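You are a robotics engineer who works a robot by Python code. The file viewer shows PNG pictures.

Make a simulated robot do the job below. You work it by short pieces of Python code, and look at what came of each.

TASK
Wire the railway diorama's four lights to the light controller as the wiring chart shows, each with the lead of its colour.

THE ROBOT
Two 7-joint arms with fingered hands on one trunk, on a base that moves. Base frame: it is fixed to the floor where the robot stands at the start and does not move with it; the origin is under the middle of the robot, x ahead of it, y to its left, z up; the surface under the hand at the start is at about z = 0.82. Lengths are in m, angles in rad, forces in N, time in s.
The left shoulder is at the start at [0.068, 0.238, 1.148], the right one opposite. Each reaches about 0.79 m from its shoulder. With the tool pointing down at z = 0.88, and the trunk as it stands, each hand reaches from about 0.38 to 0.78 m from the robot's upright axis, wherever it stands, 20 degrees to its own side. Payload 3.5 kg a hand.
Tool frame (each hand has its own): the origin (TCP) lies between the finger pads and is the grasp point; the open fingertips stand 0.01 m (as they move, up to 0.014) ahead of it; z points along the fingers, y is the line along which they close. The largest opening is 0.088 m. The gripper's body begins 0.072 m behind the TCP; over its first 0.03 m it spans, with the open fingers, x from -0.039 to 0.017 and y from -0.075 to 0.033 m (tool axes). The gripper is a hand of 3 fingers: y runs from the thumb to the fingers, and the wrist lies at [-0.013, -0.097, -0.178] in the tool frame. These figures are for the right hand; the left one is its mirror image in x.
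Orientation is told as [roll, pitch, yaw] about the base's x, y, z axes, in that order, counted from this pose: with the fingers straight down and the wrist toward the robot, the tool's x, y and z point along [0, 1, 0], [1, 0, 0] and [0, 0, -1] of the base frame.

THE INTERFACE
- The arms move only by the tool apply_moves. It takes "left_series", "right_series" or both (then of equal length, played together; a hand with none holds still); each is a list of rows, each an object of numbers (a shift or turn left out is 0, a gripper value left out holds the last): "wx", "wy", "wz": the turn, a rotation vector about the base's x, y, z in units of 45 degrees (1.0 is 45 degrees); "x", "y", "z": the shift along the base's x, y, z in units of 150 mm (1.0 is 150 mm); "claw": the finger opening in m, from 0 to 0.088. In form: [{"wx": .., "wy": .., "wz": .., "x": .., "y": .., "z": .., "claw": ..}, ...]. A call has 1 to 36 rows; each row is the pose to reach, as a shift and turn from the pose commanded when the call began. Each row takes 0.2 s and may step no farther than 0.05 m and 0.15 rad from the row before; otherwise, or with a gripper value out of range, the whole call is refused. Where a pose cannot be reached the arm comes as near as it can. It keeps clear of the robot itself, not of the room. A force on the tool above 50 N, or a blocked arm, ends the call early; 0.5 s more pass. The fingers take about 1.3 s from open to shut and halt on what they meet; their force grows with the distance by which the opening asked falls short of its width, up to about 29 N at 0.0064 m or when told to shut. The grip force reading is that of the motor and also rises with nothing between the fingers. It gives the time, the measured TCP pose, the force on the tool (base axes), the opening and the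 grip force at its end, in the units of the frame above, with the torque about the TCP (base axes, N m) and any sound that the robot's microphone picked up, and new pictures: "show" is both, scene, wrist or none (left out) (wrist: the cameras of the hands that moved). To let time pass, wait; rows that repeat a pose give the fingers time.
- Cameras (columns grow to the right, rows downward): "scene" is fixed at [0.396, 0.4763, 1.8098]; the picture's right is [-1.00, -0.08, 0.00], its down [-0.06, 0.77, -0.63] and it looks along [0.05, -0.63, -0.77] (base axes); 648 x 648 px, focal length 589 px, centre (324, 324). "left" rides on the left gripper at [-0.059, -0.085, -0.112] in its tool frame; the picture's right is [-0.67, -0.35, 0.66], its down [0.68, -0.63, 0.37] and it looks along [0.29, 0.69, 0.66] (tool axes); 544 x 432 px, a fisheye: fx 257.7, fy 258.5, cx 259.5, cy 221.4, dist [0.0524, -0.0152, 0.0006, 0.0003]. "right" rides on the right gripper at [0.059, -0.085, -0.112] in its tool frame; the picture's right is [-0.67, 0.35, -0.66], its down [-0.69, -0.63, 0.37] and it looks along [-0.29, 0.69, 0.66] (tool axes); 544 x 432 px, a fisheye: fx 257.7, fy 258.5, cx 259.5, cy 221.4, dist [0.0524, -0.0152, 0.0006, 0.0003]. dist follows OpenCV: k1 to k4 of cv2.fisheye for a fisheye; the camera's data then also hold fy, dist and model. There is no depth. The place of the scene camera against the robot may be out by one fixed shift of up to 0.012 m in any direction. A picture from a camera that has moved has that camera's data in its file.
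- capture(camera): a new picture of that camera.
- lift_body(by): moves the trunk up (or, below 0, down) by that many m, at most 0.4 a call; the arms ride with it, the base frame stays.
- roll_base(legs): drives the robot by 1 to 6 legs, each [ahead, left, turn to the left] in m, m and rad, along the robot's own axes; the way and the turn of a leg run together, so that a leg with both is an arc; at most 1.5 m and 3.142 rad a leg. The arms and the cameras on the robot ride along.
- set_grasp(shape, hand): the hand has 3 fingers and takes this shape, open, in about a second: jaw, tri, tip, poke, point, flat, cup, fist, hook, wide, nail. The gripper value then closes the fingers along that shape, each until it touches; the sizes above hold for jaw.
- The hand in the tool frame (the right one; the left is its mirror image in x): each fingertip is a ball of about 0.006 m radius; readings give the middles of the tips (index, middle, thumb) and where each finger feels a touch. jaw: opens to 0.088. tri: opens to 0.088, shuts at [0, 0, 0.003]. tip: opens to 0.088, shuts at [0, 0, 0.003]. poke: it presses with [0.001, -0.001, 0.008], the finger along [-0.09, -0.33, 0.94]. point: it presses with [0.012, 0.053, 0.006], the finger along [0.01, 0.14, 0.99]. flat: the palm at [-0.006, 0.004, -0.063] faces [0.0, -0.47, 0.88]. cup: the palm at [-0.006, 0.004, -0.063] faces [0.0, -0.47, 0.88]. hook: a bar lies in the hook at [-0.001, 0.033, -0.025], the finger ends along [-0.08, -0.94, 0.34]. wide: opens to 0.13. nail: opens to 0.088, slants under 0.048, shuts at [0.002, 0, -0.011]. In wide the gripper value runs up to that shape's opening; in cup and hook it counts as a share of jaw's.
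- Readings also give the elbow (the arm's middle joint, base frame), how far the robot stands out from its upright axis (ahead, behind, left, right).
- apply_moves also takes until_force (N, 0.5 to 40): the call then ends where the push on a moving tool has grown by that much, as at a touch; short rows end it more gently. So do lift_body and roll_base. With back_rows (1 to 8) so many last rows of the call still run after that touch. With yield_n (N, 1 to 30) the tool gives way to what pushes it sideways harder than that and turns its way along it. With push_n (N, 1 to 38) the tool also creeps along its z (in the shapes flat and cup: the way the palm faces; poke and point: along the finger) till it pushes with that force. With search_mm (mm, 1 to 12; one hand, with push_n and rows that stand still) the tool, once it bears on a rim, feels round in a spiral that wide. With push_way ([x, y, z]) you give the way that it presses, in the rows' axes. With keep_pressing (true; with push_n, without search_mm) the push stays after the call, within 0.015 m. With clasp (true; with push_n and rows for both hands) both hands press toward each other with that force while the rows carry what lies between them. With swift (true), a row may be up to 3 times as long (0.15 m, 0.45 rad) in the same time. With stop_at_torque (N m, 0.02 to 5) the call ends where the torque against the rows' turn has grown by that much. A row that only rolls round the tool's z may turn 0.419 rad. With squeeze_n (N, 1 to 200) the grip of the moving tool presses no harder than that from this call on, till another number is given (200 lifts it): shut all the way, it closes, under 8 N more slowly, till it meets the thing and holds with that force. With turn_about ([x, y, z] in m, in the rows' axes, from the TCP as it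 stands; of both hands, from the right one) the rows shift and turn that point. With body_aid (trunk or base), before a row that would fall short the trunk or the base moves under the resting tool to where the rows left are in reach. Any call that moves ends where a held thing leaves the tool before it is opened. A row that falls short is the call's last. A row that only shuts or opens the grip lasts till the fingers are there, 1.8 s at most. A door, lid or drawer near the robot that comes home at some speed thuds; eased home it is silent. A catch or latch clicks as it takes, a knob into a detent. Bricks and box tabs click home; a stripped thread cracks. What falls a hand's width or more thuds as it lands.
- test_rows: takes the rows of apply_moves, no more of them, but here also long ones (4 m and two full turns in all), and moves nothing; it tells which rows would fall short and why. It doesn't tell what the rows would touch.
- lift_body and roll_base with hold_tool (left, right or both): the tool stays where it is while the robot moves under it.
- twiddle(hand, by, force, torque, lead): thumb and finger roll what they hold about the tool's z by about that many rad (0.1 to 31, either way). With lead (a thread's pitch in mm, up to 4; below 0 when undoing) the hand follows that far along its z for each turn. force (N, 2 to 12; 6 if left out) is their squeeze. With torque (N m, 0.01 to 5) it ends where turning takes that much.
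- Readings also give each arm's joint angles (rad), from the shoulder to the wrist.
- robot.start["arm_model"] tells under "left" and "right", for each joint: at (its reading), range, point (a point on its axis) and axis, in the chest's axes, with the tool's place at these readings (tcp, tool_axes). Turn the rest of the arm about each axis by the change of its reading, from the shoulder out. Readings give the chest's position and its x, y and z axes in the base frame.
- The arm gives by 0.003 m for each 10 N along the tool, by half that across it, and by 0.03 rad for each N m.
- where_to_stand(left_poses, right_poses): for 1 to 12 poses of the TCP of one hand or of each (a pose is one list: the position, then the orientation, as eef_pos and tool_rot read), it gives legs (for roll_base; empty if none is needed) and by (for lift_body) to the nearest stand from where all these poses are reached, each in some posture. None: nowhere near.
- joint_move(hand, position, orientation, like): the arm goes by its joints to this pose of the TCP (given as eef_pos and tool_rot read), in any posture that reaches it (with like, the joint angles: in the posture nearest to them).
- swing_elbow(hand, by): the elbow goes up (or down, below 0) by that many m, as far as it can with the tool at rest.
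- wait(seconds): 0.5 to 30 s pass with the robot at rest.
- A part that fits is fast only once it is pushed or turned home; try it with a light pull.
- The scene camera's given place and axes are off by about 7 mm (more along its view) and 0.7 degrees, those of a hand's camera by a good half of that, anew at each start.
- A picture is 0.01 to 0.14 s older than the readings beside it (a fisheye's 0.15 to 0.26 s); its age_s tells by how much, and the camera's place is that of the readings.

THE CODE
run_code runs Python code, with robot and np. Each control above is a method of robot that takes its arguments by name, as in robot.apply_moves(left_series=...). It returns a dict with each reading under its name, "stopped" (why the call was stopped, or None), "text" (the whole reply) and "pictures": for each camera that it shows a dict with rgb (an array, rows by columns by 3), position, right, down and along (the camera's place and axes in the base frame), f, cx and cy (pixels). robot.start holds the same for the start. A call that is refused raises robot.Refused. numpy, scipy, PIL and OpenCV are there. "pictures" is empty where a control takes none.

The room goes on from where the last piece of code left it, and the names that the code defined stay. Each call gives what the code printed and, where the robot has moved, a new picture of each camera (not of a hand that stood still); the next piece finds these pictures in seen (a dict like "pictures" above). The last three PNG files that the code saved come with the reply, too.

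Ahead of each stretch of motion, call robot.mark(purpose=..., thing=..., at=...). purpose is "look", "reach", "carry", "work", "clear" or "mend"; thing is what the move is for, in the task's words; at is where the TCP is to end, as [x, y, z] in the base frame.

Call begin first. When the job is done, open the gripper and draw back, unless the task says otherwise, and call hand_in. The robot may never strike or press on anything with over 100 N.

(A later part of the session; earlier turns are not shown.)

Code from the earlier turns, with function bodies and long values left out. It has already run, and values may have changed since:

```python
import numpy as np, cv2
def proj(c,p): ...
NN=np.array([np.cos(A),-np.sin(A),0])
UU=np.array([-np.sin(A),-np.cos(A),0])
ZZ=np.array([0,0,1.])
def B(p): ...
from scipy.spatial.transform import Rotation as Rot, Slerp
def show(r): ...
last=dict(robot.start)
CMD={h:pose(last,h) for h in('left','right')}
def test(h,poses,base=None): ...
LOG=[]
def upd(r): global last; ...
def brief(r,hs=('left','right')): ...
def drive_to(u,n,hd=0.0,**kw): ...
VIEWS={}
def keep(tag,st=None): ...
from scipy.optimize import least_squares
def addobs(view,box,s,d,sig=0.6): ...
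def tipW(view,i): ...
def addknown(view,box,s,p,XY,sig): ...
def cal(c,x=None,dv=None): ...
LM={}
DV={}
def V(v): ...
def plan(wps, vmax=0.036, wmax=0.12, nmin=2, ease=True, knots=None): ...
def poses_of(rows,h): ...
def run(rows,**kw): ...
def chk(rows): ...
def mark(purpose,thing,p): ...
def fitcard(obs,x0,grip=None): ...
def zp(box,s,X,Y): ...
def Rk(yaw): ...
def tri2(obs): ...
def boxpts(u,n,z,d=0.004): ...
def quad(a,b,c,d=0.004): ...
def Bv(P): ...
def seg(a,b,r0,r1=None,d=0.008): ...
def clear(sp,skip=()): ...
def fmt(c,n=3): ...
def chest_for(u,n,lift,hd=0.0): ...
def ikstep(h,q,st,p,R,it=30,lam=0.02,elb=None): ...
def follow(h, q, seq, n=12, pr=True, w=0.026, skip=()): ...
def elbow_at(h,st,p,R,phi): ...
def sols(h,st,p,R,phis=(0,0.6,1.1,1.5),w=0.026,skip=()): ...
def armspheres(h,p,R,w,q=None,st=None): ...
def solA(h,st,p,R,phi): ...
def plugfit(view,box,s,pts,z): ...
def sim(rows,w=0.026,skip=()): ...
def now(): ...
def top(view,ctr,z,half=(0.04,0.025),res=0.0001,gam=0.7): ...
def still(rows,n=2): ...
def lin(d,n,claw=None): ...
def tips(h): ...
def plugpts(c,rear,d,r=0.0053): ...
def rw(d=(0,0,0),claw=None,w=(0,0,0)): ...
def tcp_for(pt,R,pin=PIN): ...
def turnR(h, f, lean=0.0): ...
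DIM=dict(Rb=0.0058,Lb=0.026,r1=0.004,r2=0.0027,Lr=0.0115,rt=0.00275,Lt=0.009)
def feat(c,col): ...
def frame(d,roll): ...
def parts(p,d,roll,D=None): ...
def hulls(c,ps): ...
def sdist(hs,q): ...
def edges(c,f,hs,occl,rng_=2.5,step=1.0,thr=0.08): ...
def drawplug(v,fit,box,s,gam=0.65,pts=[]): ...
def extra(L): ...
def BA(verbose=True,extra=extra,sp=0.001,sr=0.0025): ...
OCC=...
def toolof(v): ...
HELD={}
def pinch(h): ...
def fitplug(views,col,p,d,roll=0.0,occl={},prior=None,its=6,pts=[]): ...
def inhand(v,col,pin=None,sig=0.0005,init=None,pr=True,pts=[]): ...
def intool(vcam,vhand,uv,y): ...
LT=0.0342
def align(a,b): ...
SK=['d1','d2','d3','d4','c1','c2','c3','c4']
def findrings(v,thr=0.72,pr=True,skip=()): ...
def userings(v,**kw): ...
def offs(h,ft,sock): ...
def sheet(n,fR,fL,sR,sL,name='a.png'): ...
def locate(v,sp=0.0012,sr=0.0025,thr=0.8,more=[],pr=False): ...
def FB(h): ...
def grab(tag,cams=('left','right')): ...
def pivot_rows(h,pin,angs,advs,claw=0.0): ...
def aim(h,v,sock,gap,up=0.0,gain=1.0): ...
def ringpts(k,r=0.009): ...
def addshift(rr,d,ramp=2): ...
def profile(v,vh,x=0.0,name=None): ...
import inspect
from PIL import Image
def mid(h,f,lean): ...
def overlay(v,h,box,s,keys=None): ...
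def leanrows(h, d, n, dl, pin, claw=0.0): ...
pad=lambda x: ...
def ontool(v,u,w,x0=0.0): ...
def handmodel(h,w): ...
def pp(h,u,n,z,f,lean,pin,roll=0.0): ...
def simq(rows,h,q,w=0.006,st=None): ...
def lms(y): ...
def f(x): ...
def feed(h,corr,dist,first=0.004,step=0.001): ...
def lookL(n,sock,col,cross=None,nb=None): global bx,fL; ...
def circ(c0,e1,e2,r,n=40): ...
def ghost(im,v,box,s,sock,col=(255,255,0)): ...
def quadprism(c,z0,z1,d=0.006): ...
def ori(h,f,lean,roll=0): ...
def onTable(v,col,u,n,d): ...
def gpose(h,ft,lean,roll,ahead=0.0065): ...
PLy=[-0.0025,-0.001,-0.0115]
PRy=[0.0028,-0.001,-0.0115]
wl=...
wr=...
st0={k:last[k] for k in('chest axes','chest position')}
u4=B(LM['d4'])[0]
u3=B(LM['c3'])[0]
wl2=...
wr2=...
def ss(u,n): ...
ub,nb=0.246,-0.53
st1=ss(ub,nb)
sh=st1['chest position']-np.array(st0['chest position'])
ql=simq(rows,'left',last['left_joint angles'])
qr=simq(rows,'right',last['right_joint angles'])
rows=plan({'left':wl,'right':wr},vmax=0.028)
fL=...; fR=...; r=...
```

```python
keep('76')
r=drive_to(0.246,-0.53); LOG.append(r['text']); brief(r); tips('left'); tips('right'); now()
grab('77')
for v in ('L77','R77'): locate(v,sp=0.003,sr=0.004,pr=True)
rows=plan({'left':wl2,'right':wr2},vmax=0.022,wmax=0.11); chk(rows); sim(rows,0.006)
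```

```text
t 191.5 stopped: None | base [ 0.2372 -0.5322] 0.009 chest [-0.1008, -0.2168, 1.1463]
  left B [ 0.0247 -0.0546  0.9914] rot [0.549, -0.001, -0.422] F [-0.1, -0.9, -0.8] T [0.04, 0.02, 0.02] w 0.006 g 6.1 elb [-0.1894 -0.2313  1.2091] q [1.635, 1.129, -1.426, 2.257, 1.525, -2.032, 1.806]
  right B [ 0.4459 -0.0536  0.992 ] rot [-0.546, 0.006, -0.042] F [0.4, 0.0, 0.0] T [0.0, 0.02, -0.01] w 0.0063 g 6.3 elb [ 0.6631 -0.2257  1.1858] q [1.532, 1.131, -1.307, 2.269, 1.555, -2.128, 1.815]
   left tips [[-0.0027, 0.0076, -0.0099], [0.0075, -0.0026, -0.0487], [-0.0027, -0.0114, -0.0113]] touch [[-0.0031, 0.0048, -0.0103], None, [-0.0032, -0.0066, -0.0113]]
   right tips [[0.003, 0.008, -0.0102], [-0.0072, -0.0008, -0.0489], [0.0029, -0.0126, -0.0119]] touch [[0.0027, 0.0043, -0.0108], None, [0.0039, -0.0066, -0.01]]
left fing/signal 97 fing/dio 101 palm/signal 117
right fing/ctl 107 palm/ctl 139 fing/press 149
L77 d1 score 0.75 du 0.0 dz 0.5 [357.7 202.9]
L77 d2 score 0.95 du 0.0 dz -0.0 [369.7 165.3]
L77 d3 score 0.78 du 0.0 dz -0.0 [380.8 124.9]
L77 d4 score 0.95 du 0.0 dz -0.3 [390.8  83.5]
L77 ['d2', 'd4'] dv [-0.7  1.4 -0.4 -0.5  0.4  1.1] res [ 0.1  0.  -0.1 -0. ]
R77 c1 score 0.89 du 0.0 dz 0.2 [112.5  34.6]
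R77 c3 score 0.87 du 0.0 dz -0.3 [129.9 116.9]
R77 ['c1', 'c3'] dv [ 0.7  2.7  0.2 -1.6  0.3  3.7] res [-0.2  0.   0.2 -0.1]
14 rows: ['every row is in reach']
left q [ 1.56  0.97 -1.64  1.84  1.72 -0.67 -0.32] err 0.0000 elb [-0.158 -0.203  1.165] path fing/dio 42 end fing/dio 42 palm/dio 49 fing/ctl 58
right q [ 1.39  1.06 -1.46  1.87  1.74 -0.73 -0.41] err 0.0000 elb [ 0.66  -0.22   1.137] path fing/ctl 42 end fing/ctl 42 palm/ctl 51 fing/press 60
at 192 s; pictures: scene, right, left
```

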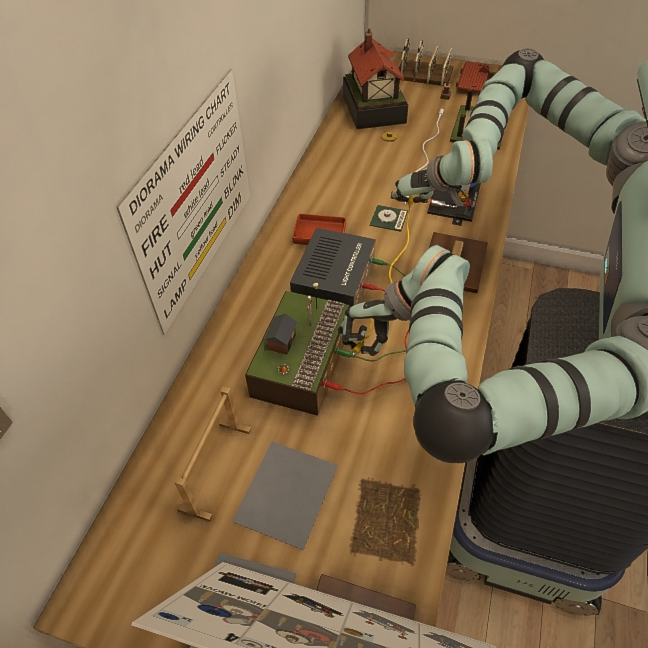

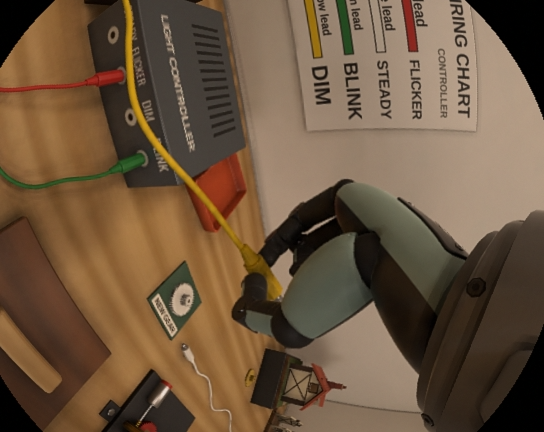

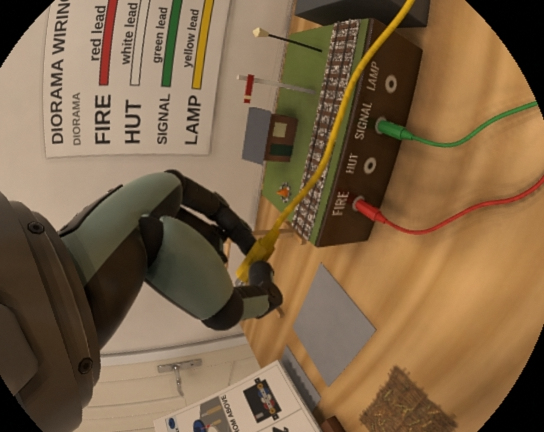

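```python
wl2[-1]=pp('left',u4,-0.048,0.873,1,0.25,PLy,0.12); wr2[-1]=pp('right',u3,-0.05,0.873,1,0.28,PRy,0.05)
rows=plan({'left':wl2,'right':wr2},vmax=0.02,wmax=0.11)
mark('carry','yellow lead',wr2[-1][0])
r=run(rows); tips('left'); tips('right'); now()
BXS={}
def look2(n,sL,sR,col,crossL=None,crossR=None,hs=('left','right'),new=True,initL=None,initR=None):
    global fL,fR
    if new: grab(n); locate('L'+n); locate('R'+n)
    ims=[]
    for h,own,oth,sock,cross,init in (('left','L','R',sL,crossL,initL),('right','R','L',sR,crossR,initR)):
        if h not in hs: continue
        init=HELD[h] if init is None else init
        if cross is None: ft=inhand(own+n,col,pinch(h),init=init)
        else: ft=inhand(own+n,col,pinch(h),sig=0.0015,init=init,pts=[(oth+n,s,zp(BXS[h],11,X,Y),0.25) for s,X,Y in cross])
        offs(h,ft,sock); print('  pinch - axis',np.round((B(ft[0]+0.008*ft[1])-B(LM[sock]))*1000,1))
        if h=='left': fL=ft
        else: fR=ft
        if new:
            u,w=proj(V(oth+n),ft[0]+0.017*ft[1]); BXS[h]=(int(u)-32,int(w)-32,int(u)+32,int(w)+32)
        a=drawplug(oth+n,ft,BXS[h],11,gam=0.55,pts=[LM[k] for k in SK])
        b=drawplug(own+n,ft,(215,220,303,308) if h=='left' else (220,232,308,320),8,gam=0.55,pts=[LM[sock]])
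        ims.append(np.hstack([a,b]))
    for im,nm in zip(ims,('a.png','b.png')): Image.fromarray(im).save(nm)
look2('78','d4','c3','yellow')
```

```text
t 194.9 stopped: None | base [ 0.2374 -0.5322] 0.009 chest [-0.1007, -0.2171, 1.1465]
  left B [ 0.1541 -0.0444  0.863 ] rot [0.252, 0.118, -1.801] F [0.0, 0.7, 0.8] T [0.0, 0.0, -0.01] w 0.0062 g 6.6 elb [-0.1566 -0.2043  1.1643] q [1.555, 0.956, -1.639, 1.838, 1.684, -0.688, -0.283]
  right B [ 0.3396 -0.0453  0.8636] rot [-0.287, 0.05, 1.339] F [-0.2, -0.3, 0.6] T [-0.01, 0.04, 0.0] w 0.0059 g 6.4 elb [ 0.6632 -0.2236  1.1369] q [1.377, 1.066, -1.47, 1.895, 1.648, -0.696, -0.37]
  >> left joints allow a turn about the tool's z of: [4.014, -2.094]
  >> right joints allow a turn about the tool's z of: [2.793, -4.014]
   left tips [[-0.0035, 0.0082, -0.0102], [0.0075, -0.0026, -0.0487], [-0.002, -0.0121, -0.012]] touch [[-0.0039, 0.0038, -0.0096], None, [-0.0025, -0.0077, -0.0106]]
   right tips [[0.003, 0.008, -0.0102], [-0.0072, -0.0008, -0.0489], [0.0022, -0.011, -0.0118]] touch [[0.0032, 0.0044, -0.0097], None, [0.0015, -0.007, -0.0104]]
left fing/dio 39 palm/dio 45 fing/ctl 56
right fing/ctl 42 palm/ctl 50 fing/press 58
L78 ['d2'] dv [ 0.1  1.2 -0.1 -0.   0.   0.2] res [0. 0.]
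R78 ['d4'] dv [ 0.9 -0.6  0.3  0.2 -0.1 -0.8] res [0. 0.]
L78 rear [-14.   -3.8 -12.2] dir [0.967 0.144 0.209] tip [19.1  1.1 -5. ] roll 0.42 rms 0.56 n 107 | B dir [0.146 0.989 0.021] B tip [ 0.1551 -0.0273  0.8723]
left tip - socket (u,n,z) mm [  1.2 -32.1  12.9] dir [0.146 0.021]
  pinch - axis [ -2.6 -58.1  12.4]
R78 rear [ 10.5  -1.6 -11. ] dir [-0.991  0.01   0.134] tip [-23.4  -1.3  -6.4] roll 0.40 rms 0.53 n 108 | B dir [-0.017  0.988  0.152] B tip [ 0.3406 -0.0237  0.8767]
right tip - socket (u,n,z) mm [  1.5 -29.1  17.3] dir [-0.017  0.152]
  pinch - axis [  2.  -55.   13.3]
at 195 s; pictures: scene, right, left, a.png, b.png
```

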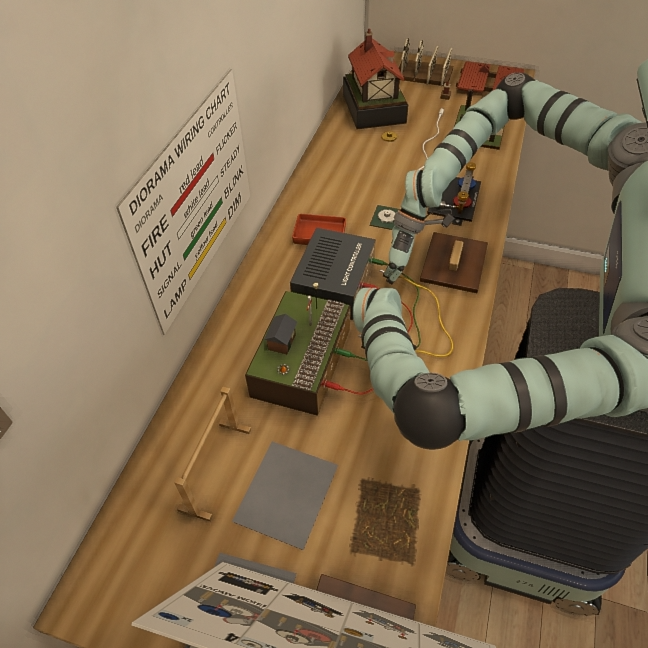

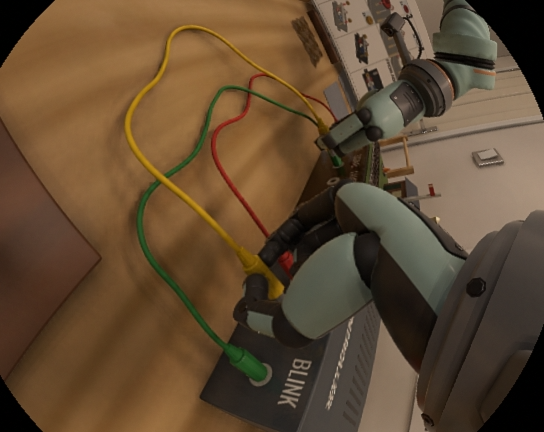

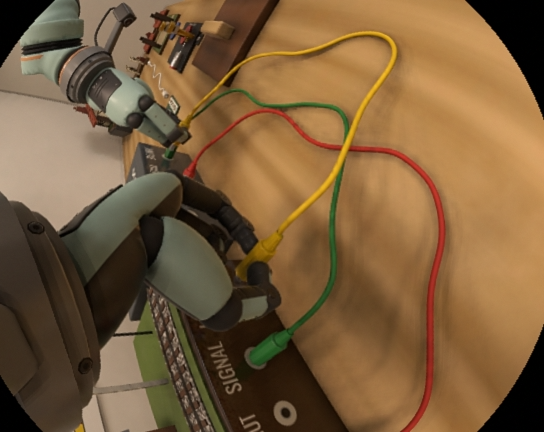

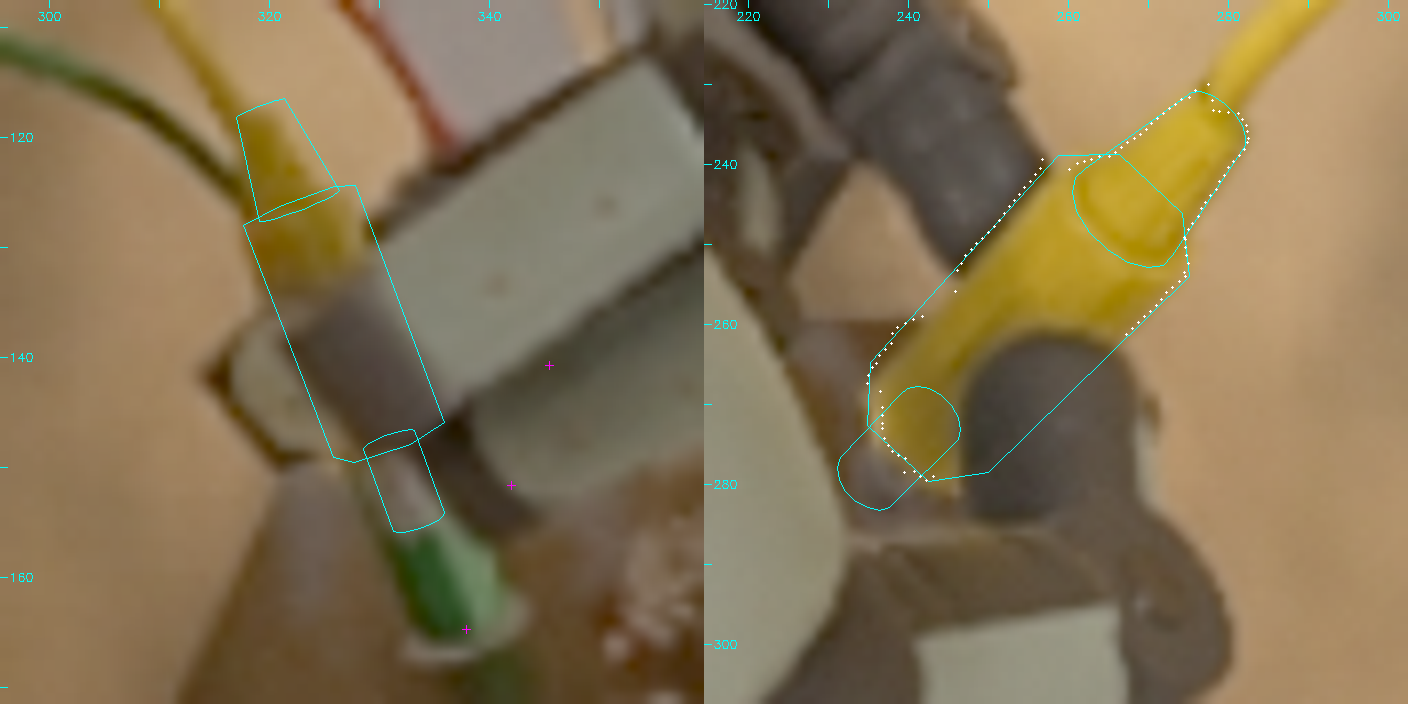

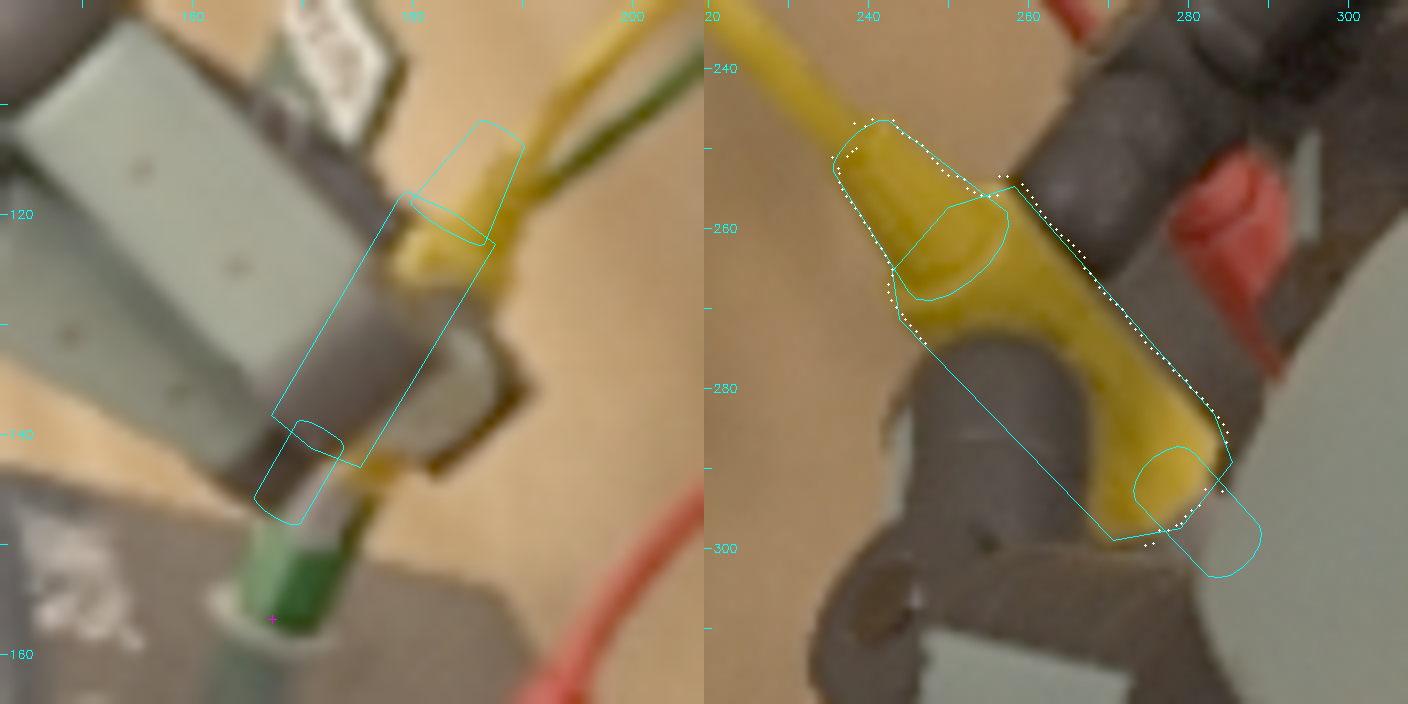

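```python
HM={'L':[(0,192),(30,202),(62,232),(105,192),(150,171),(182,165),(218,186),(243,210),(259,238),(272,262),(276,285),(286,300),(282,312),(245,327),(222,336),(198,328),(168,303),(147,288),(131,317),(103,354),(98,432),(0,432)],
    'R':[(544,209),(490,229),(468,252),(432,217),(387,187),(345,176),(313,189),(282,216),(257,248),(242,276),(238,297),(229,312),(236,329),(271,343),(295,353),(322,341),(371,307),(382,332),(417,387),(417,432),(544,432)]}
SEAT={'d1':'red','c2':'red','d3':'green','c4':'green'}; SP={}
for k,col in SEAT.items():
    p0=LM[k]-0.0252*NN; best=None
    for r0 in (0,0.35,0.7):
        ft=fitplug(['L66','R66'],col,p0,NN,r0,{v:[HM[v[0]]] for v in('L66','R66')},lambda p,d,r:np.r_[(p-p0)/0.002,(d-NN)/0.05])
        if best is None or ft[5]<best[5]: best=ft
    ft=best; SP[k]=ft[2]
    print(k,'rear off',np.round((B(ft[0])-B(p0))*1000,1),'front off',np.round((B(ft[0]+0.0252*ft[1])-B(LM[k]))*1000,1),'roll %.2f rms %.2f'%(ft[2],ft[5]),{v:len(e) for v,e in ft[4].items()})
Image.fromarray(np.hstack([drawplug('R66',ft,(125,290,205,350),8),drawplug('L66',ft,(305,0,385,60),8)])).save('a.png')
```

```text
d1 rear off [-0.9 -0.8 -1.6] front off [-0.8 -0.8  0.1] roll -0.09 rms 0.73 {'L66': 74, 'R66': 65}
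c2 rear off [ 1.1 -1.  -0.9] front off [ 0.1 -1.   0.2] roll 1.31 rms 0.45 {'L66': 61, 'R66': 85}
d3 rear off [-1.5 -1.1 -0.2] front off [-0.6 -1.2  0.8] roll 0.65 rms 0.51 {'L66': 76, 'R66': 70}
c4 rear off [-0.3 -1.  -1.5] front off [ 0.1 -1.1 -0.1] roll 0.82 rms 0.38 {'L66': 55, 'R66': 89}
at 195 s; pictures: a.png
```

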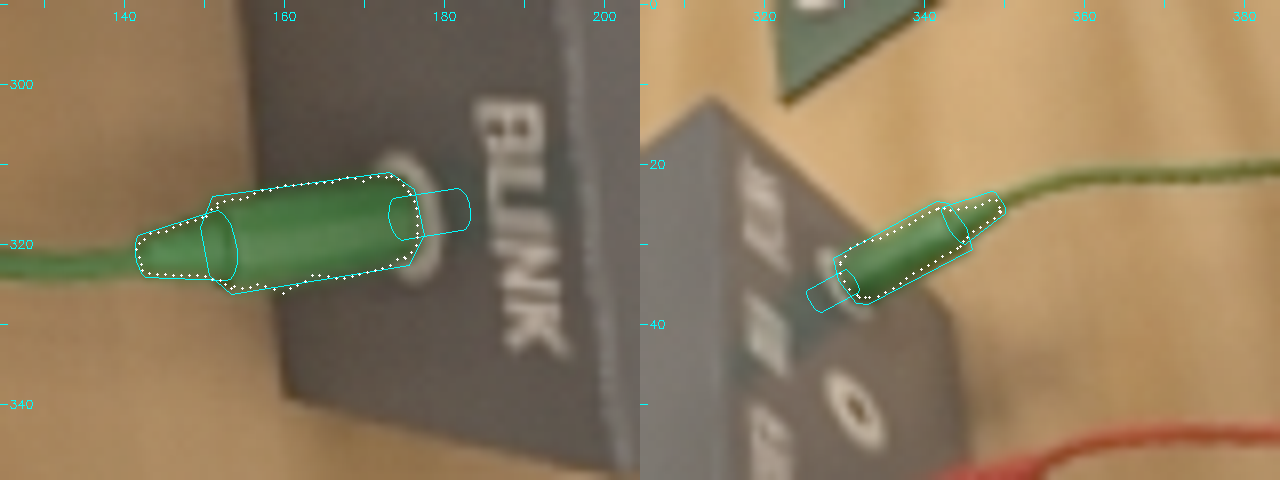

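```python
SD={}
for k,col in SEAT.items():
    p0=LM[k]-0.0262*NN
    ft=fitplug(['L66','R66'],col,p0,NN,SP[k],{v:[HM[v[0]]] for v in('L66','R66')},lambda p,d,r:np.r_[(p+0.0252*d-LM[k]+0.001*NN)/0.0001,(d-NN)/0.05])
    SD[k]=np.array([ft[1]@UU,ft[1]@ZZ,ft[2]])
print(SD)
def seatparts(k,a):
    d=NN+a[0]*UU+a[1]*ZZ; d/=np.linalg.norm(d); return parts(LM[k]-0.001*NN-0.0252*d,d,a[2])[:2]
def handmask(v,h):
    # the other hand's outline in view v
    c=V(v); tp,R=toolof(h[0].upper()+v[1:]); out=[]
    sp=handmodel(h,last[h+'_width'])
    m=np.zeros((432,544),np.uint8)
    for k in('fing','palm','flange'):
        for x in sp[k]:
            p=tp+R@x[:3]; uv=proj(c,p); cv2.circle(m,(int(round(uv[0])),int(round(uv[1]))),int(np.ceil(258*x[3]/np.linalg.norm(p-c['position'])))+1,255,-1)
    cs,_=cv2.findContours(m,cv2.RETR_EXTERNAL,cv2.CHAIN_APPROX_SIMPLE); return [q[:,0].astype(float) for q in cs if len(q)>2]
def joint(n,col,hs=('left','right'),man=[],pr=True,its=5,pinsig=0.0015,incon={}):
    vs={'left':'L'+n,'right':'R'+n}; oth={'left':'right','right':'left'}
    for v in vs.values():
        if v not in DV: locate(v)
    F={(v,c_):feat(VIEWS[v],c_) for v in vs.values() for c_ in set(SEAT.values())|{col}}
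    SKS=list(SEAT)
    H={h:[HELD[h][0].copy(),HELD[h][1]/np.linalg.norm(HELD[h][1]),HROLL.get(h,0.3)] for h in hs}
    pins={h:pinch(h) for h in hs}
    x=np.r_[DV[vs['left']],DV[vs['right']],np.concatenate([SD[k] for k in SKS]),np.zeros(6*len(hs)),np.zeros(2)]
    n0=12+3*len(SKS)
    def held(x,h):
        i=n0+6*list(hs).index(h); dv=x[:6] if h=='left' else x[6:12]; c=VIEWS[vs[h]]
        tp=c['tcp']+dv[:3]; R=Rot.from_rotvec(dv[3:]).as_matrix()@c['R']
        pt=H[h][0]+x[i:i+3]; dt=H[h][1]+np.r_[0,x[i+3:i+5]]; dt=dt/np.linalg.norm(dt)
        return tp+R@pt,R@dt,H[h][2]+x[i+5],pt,dt
    def cams(x): return {vs['left']:cal(VIEWS[vs['left']],None,x[:6]),vs['right']:cal(VIEWS[vs['right']],None,x[6:12])}
    for it in range(its):
        C=cams(x); rg=3.5 if it<2 else 2.0; E=[]; RG_={}
        for h,v in vs.items():
            DV[v]=x[:6].copy() if h=='left' else x[6:12].copy()
        for h,v in vs.items():
            RG_[v]=findrings(v,thr=0.85,pr=False,skip=SKS); om=handmask(v,oth[h])
            hp=[q for hh in hs for q,_ in hulls(C[v],parts(*held(x,hh)[:3]))]
            for j,k in enumerate(SKS):
                ps=seatparts(k,x[12+3*j:15+3*j]); uv=proj(C[v],ps[0])
                if uv[:,0].min()<5 or uv[:,0].max()>539 or uv[:,1].min()<5 or uv[:,1].max()>427: continue
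                nearer=[q for k2 in SKS if np.linalg.norm(LM[k2]-C[v]['position'])<np.linalg.norm(LM[k]-C[v]['position']) for q,_ in hulls(C[v],seatparts(k2,SD[k2]))]
                try: e=edges(C[v],F[v,SEAT[k]],hulls(C[v],ps),[HM[v[0]]]+om+hp+nearer,rg)
                except Exception: continue
                if len(e)>8: E.append((v,'s',j,e))
            if h in hs:
                E.append((v,'h',h,edges(C[v],F[v,col],hulls(C[v],parts(*held(x,h)[:3])[:2]),OCC[v[0]],rg)))
        def fn(x):
            C=cams(x); res=[]
            for v,t,j,e in E:
                ps=seatparts(SKS[j],x[12+3*j:15+3*j]) if t=='s' else parts(*held(x,j)[:3])[:2]
                res.append((sdist(hulls(C[v],ps),e)-x[-2 if t=='s' else -1])/(1.3 if t=='s' else 1.0))
            for v,o in RG_.items(): res+=[(proj(C[v],LM[k])-uv)/0.25 for k,uv in o.items()]
            for v,h,s,uv,sg in man:
                if h in LM: res.append((proj(C[v],LM[h])-np.array(uv))/sg)
                else: p,d=held(x,h)[:2]; res.append((proj(C[v],p+s*d)-np.array(uv))/sg)
            res+=[x[:12]/np.array(([.0015]*3+[.003]*3)*2),x[-2:]/0.3]
            res+=[(x[12+3*j:15+3*j]-SD[k])/[0.02,0.02,0.15] for j,k in enumerate(SKS)]
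            for h in hs:
                p,d,ro,pt,dt=held(x,h); e=pins[h]-pt; e=e-(e@dt)*dt
                res+=[e/pinsig,[(dt-H[h][1])[1]/0.2,(dt-H[h][1])[2]/0.2,(ro-H[h][2])/0.6]]
                if h in incon:
                    e=LM[incon[h]]-p; res.append((e-(e@d)*d)/0.0004)
            return np.concatenate(res)
        xs=np.r_[np.ones(12)*1e-3,[.02,.02,.2]*len(SKS),[1e-3,1e-3,1e-3,.03,.03,.2]*len(hs),.3,.3]
        s=least_squares(fn,x,loss='soft_l1',x_scale=xs,max_nfev=12); x=s.x
    DV[vs['left']]=x[:6].copy(); DV[vs['right']]=x[6:12].copy(); out={}
    if pr: print('dv',np.round(x[:12]*1000,1),'rings',{v:list(o) for v,o in RG_.items()},'edges',[(v,SKS[j] if t=='s' else j,len(e)) for v,t,j,e in E],'bias',np.round(x[-2:],2))
    for h in hs:
        p,d,ro,pt,dt=held(x,h); HELD[h]=(pt,dt); HROLL[h]=ro
        out[h]=(p,d,ro,dict(DIM),{v:np.vstack([e for v2,t,j,e in E if v2==v]) for v in vs.values() if any(v2==v for v2,_,_,_ in E)},0)
        if pr: print(h,'rear',np.round(pt*1000,1),'dir',np.round(dt,3),'roll %.2f'%ro)
    return out
HROLL={'left':0.42,'right':0.4}
def show(n,fits,socks,new=True):
    for (h,ft),nm in zip(fits.items(),('a.png','b.png')):
        own,oth=('L','R') if h=='left' else('R','L'); sock=socks[h]
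        offs(h,ft,sock); print('  pinch - axis',np.round((B(ft[0]+0.008*ft[1])-B(LM[sock]))*1000,1))
        if new: u,w=proj(V(oth+n),ft[0]+0.017*ft[1]); BXS[h]=(int(u)-32,int(w)-32,int(u)+32,int(w)+32)
        a=drawplug(oth+n,ft,BXS[h],11,gam=0.55,pts=[LM[k] for k in SK])
        b=drawplug(own+n,ft,(215,220,303,308) if h=='left' else (220,232,308,320),8,gam=0.55,pts=[LM[sock]])
        Image.fromarray(np.hstack([a,b])).save(nm)
def cr(n,h,s,X,Y,sg=0.3): return (('R' if h=='left' else 'L')+n,h,s,zp(BXS[h],11,X,Y),sg)
import time; t0=time.time()
man=[cr('78','left',-0.0103,252,112),cr('78','left',0.0297,402,490),cr('78','right',-0.0103,520,162),cr('78','right',0.0297,325,503)]
fits=joint('78','yellow',man=man); print(time.time()-t0); SO={'left':'d4','right':'c3'}; show('78',fits,SO,new=False)
```

```text
{'d1': array([ 0.0291,  0.0581, -0.0621]), 'c2': array([-0.0442,  0.0366,  1.3085]), 'd3': array([0.0606, 0.0088, 0.6996]), 'c4': array([0.0124, 0.0635, 0.8328])}
dv [ 0.6  1.  -0.2 -0.   0.2  1.7  2.1  0.1 -0.8  1.2 -0.3 -1.3] rings {'L78': ['d2'], 'R78': ['d4']} edges [('L78', 'c2', 27), ('L78', 'd3', 121), ('L78', 'c4', 33), ('L78', 'left', 110), ('R78', 'd3', 26), ('R78', 'c4', 123), ('R78', 'right', 109)] bias [0.17 0.  ]
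left rear [-13.5  -3.  -11.2] dir [0.969 0.136 0.207] roll 0.38
right rear [ 9.5 -0.5 -9.4] dir [-0.99   0.018  0.142] roll 0.59
10.291626453399658
left tip - socket (u,n,z) mm [  1.8 -30.9  12. ] dir [0.137 0.025]
  pinch - axis [ -1.8 -56.8  11.3]
right tip - socket (u,n,z) mm [ -0.7 -26.6  14.6] dir [-0.024  0.143]
  pinch - axis [ -0.  -52.5  10.9]
at 195 s; pictures: a.png, b.png
```

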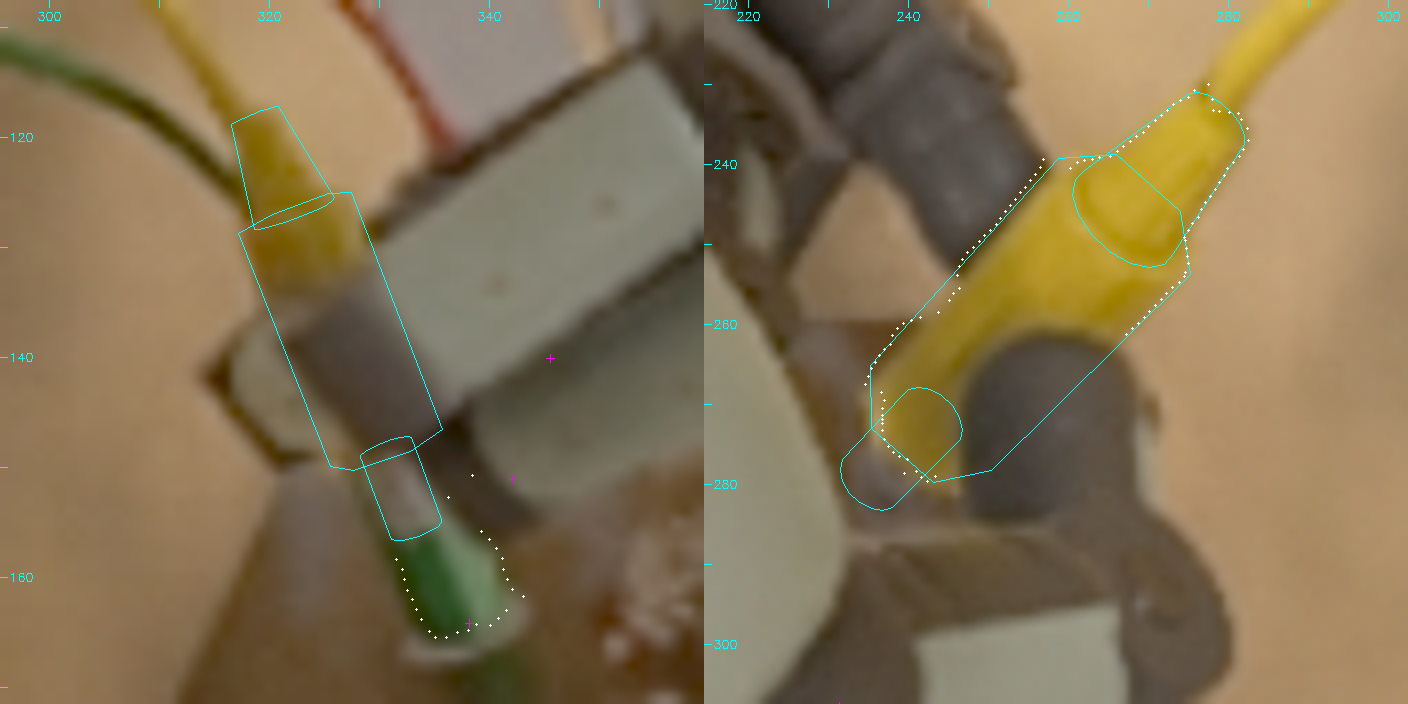

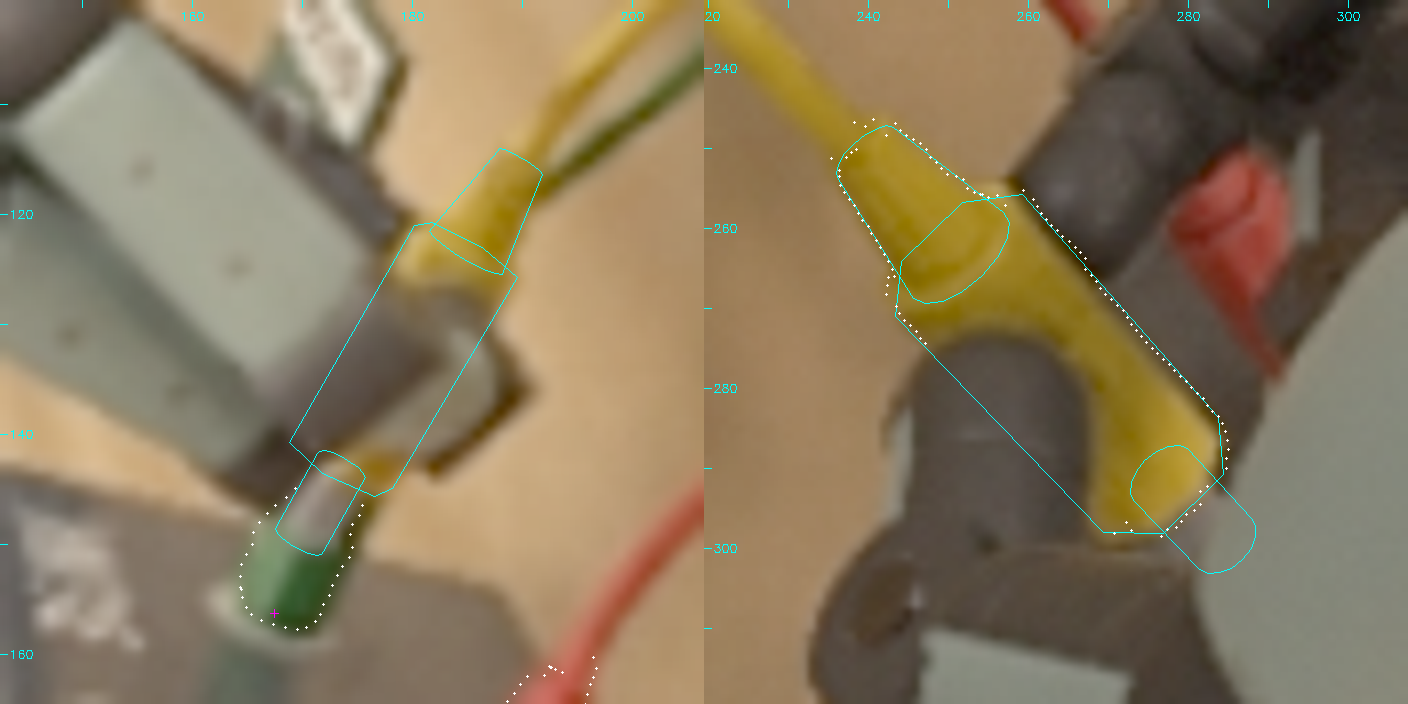

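```python
def aim2(h,v,sock,gap,up=0.0,side=0.0,gain=1.0):
    tp,R=toolof(v); pt,dt=HELD[h]; dt=dt/np.linalg.norm(dt)
    dR=Rot.from_rotvec(gain*Rot.from_matrix(align(R@dt,NN+up*ZZ+side*UU)).as_rotvec()).as_matrix(); R2=dR@R
    p2=LM[sock]-gap*NN-R2@(pt+LT*dt)
    return CMD[h][0]+(p2-tp),dR@CMD[h][1]
pl,Rl=aim2('left','L78','d4',0.0065,up=0.03,side=0.05); pr_,Rr=aim2('right','R78','c3',0.005,up=0.03)
rows=plan({'left':[(pl,Rl,None)],'right':[(pr_,Rr,None)]},vmax=0.007,wmax=0.05); sim(rows,0.006)
r=run(rows); tips('left'); tips('right')
grab('79'); fits=joint('79','yellow'); show('79',fits,SO)
```

```text
left q [ 1.54  0.9  -1.64  1.73  1.66 -0.67 -0.24] err 0.0000 elb [-0.144 -0.195  1.153] path fing/dio 13 end fing/dio 13 palm/dio 17 fing/ctl 40
right q [ 1.38  0.98 -1.45  1.7   1.93 -0.78 -0.54] err 0.0000 elb [ 0.644 -0.209  1.125] path fing/ctl 16 end fing/ctl 16 palm/ctl 20 flange/ctl 47
t 196.4 stopped: None | base [ 0.2374 -0.5322] 0.009 chest [-0.1003, -0.2173, 1.1465]
  left B [ 0.155  -0.0195  0.8499] rot [0.256, 0.122, -1.713] F [1.0, -0.1, -0.2] T [-0.01, -0.01, 0.0] w 0.0067 g 6.0 elb [-0.1412 -0.1918  1.155 ] q [1.541, 0.904, -1.646, 1.74, 1.639, -0.675, -0.213]
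  right B [ 0.3392 -0.0256  0.8511] rot [-0.17, 0.047, 1.323] F [0.2, 0.1, 0.2] T [-0.02, 0.0, 0.01] w 0.0059 g 6.3 elb [ 0.6488 -0.2074  1.1258] q [1.368, 0.99, -1.447, 1.716, 1.913, -0.784, -0.525]
  >> left joints allow a turn about the tool's z of: [4.014, -2.269]
  >> right joints allow a turn about the tool's z of: [0.175, -3.84]
   left tips [[-0.0026, 0.0083, -0.0106], [0.0075, -0.0026, -0.0487], [-0.002, -0.0121, -0.012]] touch [[-0.0027, 0.0044, -0.0092], None, [-0.003, -0.0074, -0.011]]
   right tips [[0.003, 0.008, -0.0102], [-0.0072, -0.0008, -0.0489], [0.0022, -0.011, -0.0118]] touch [[0.0029, 0.0044, -0.0099], None, [0.0019, -0.0073, -0.0099]]
L79 ['d2'] dv [-0.5  1.5 -1.  -0.3  0.1  0.3] res [0. 0.]
R79 [] dv [0. 0. 0. 0. 0. 0.] res []
dv [-1.4  1.8 -0.6  1.7  0.3 -3.7 -2.  -0.5  1.3 -0.1 -0.5 -0.2] rings {'L79': ['d2'], 'R79': []} edges [('L79', 'c2', 89), ('L79', 'd3', 142), ('L79', 'left', 117), ('R79', 'd1', 19), ('R79', 'c4', 145), ('R79', 'right', 106)] bias [0.23 0.33]
left rear [-11.7  -2.2 -11.3] dir [0.987 0.04  0.154] roll 0.22
right rear [ 10.4  -2.2 -12. ] dir [-0.964  0.108  0.245] roll 0.35
left tip - socket (u,n,z) mm [-1.4 -6.3  1.3] dir [-0.034  0.095]
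  pinch - axis [ -0.5 -32.4  -1.2]
right tip - socket (u,n,z) mm [ -0.5 -11.2   0.4] dir [-0.088 -0.082]
  pinch - axis [  1.8 -37.2   2.5]
at 196 s; pictures: scene, right, left, a.png, b.png
```

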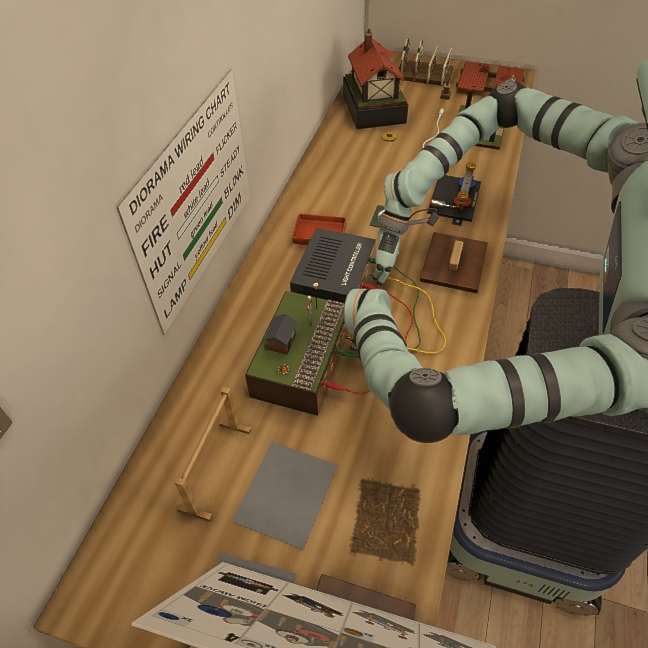

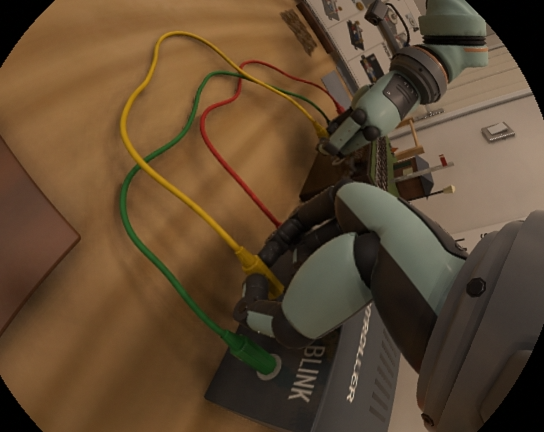

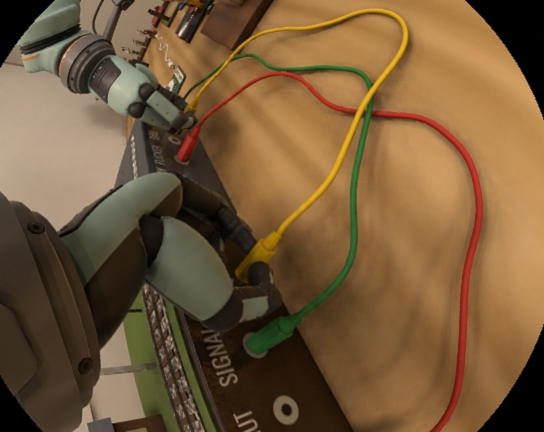

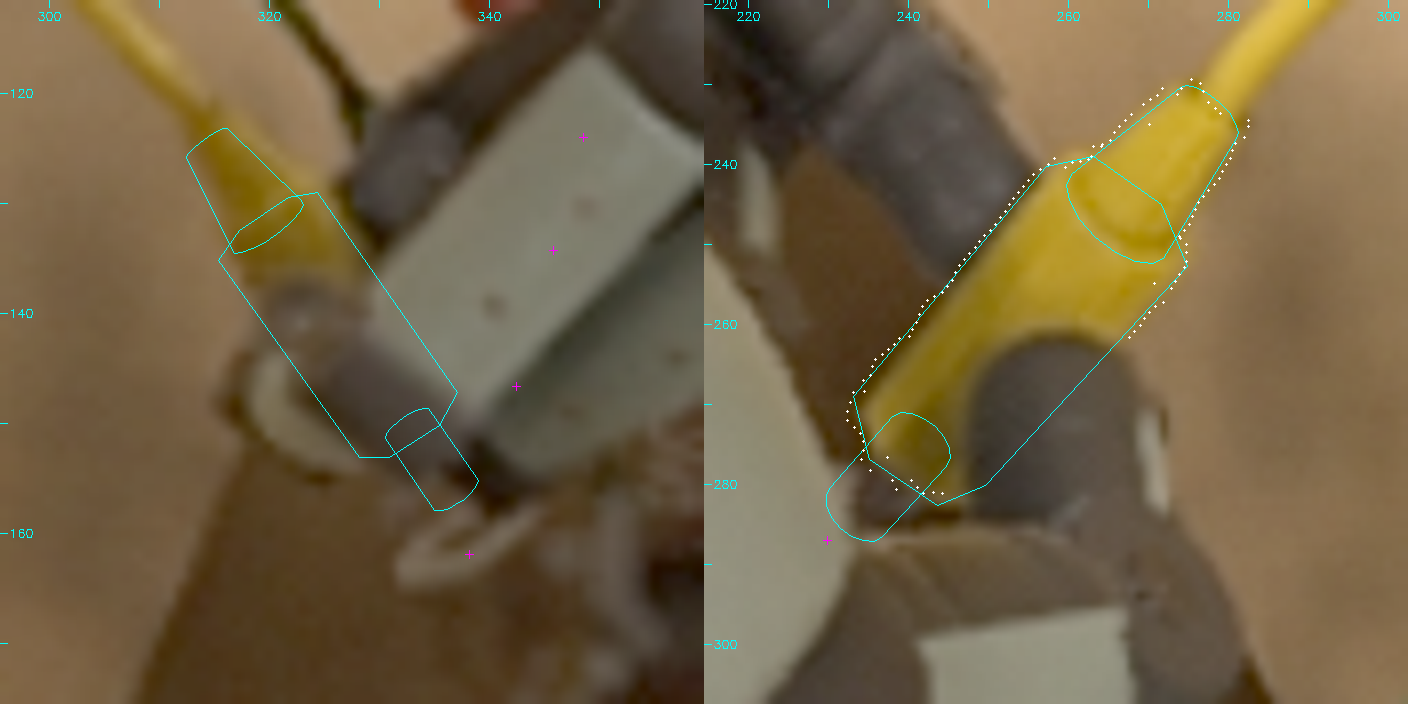

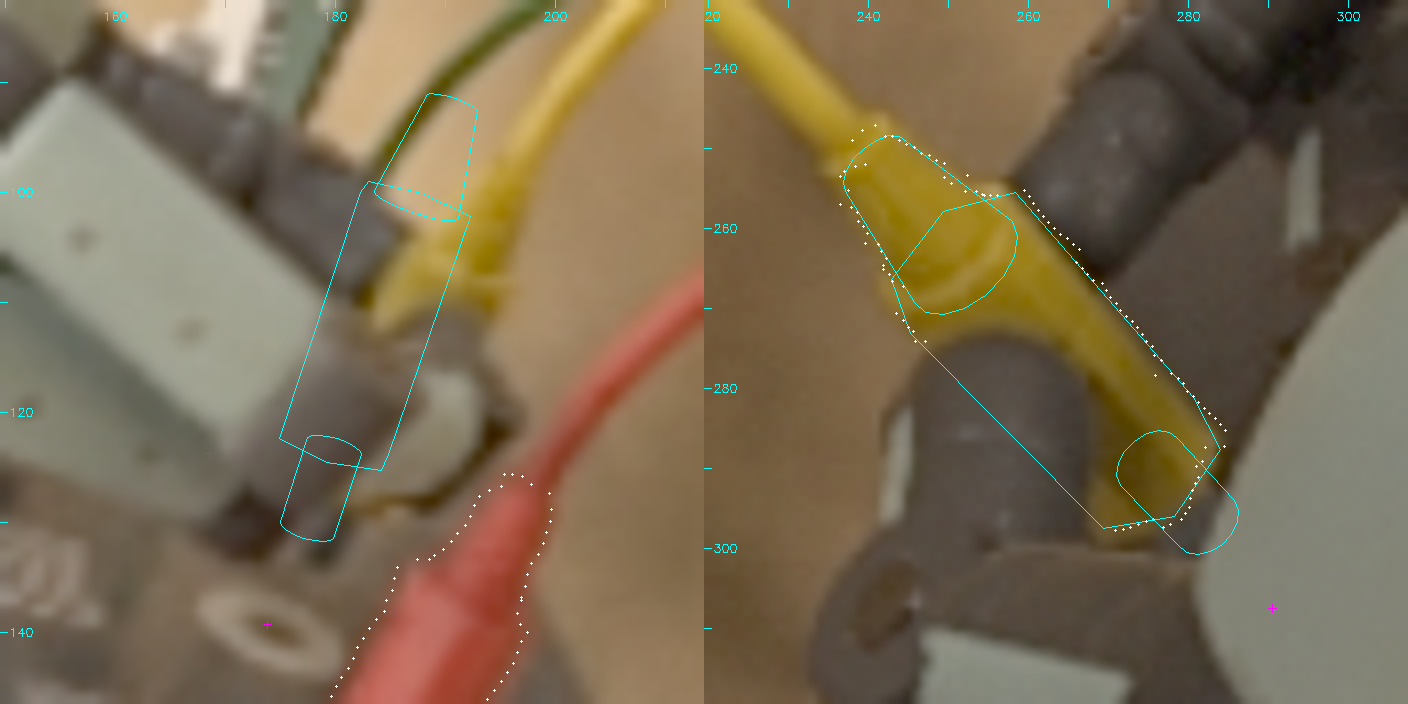

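```python
src=inspect.getsource(joint).replace("incon={}):","incon={},possig=0.001,dirsig=0.06):").replace("res+=[e/pinsig,[(dt-H[h][1])[1]/0.2,(dt-H[h][1])[2]/0.2,(ro-H[h][2])/0.6]]","res+=[e/pinsig,[(dt-H[h][1])[1]/dirsig,(dt-H[h][1])[2]/dirsig,(ro-H[h][2])/0.3],(pt-H[h][0])/possig]")
src=src.replace("res.append((sdist(hulls(C[v],ps),e)-x[-2 if t=='s' else -1])/(1.3 if t=='s' else 1.0))","res.append((sdist(hulls(C[v],ps),e)-x[-2 if t=='s' else -1])/(2.0 if t=='s' else 1.5))").replace("thr=0.85","thr=0.8")
JSRC=src; exec(src)
HELD['left']=(np.array([-0.0135,-0.003,-0.0112]),np.array([0.969,0.136,0.207])); HELD['right']=(np.array([0.0095,-0.0005,-0.0094]),np.array([-0.99,0.018,0.142])); HROLL.update(left=0.38,right=0.59)
DV['L79']=DV['L78'].copy(); DV['R79']=DV['R78'].copy()
def lm(n,h,k,X,Y,sg=0.25): return (('R' if h=='left' else 'L')+n,k,0,zp(BXS[h],11,X,Y),sg)
man=[lm('79','left','d4',466,544),cr('79','left',-0.0103,203,117),lm('79','right','c3',271,630),cr('79','right',-0.0103,519,158),cr('79','right',0.031,320,535,0.6)]
fits=joint('79','yellow',man=man); show('79',fits,SO,new=False)
```

```text
dv [-1.6  1.8 -0.4 -0.2  0.9 -3.9 -0.5 -0.2  0.2  3.4 -1.1 -0.9] rings {'L79': ['d2'], 'R79': []} edges [('L79', 'c2', 92), ('L79', 'd3', 136), ('L79', 'left', 118), ('R79', 'd1', 19), ('R79', 'c4', 150), ('R79', 'right', 111)] bias [0.16 0.18]
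left rear [-12.2  -2.7 -12. ] dir [0.988 0.044 0.15 ] roll 0.19
right rear [10.   0.1 -8.9] dir [-0.99   0.012  0.137] roll 0.64
left tip - socket (u,n,z) mm [-1.7 -7.2  2.2] dir [-0.029  0.098]
  pinch - axis [ -0.9 -33.2  -0.3]
right tip - socket (u,n,z) mm [-0.1 -8.7 -0. ] dir [0.003 0.032]
  pinch - axis [ -0.2 -34.8  -0.9]
at 196 s; pictures: a.png, b.png
```

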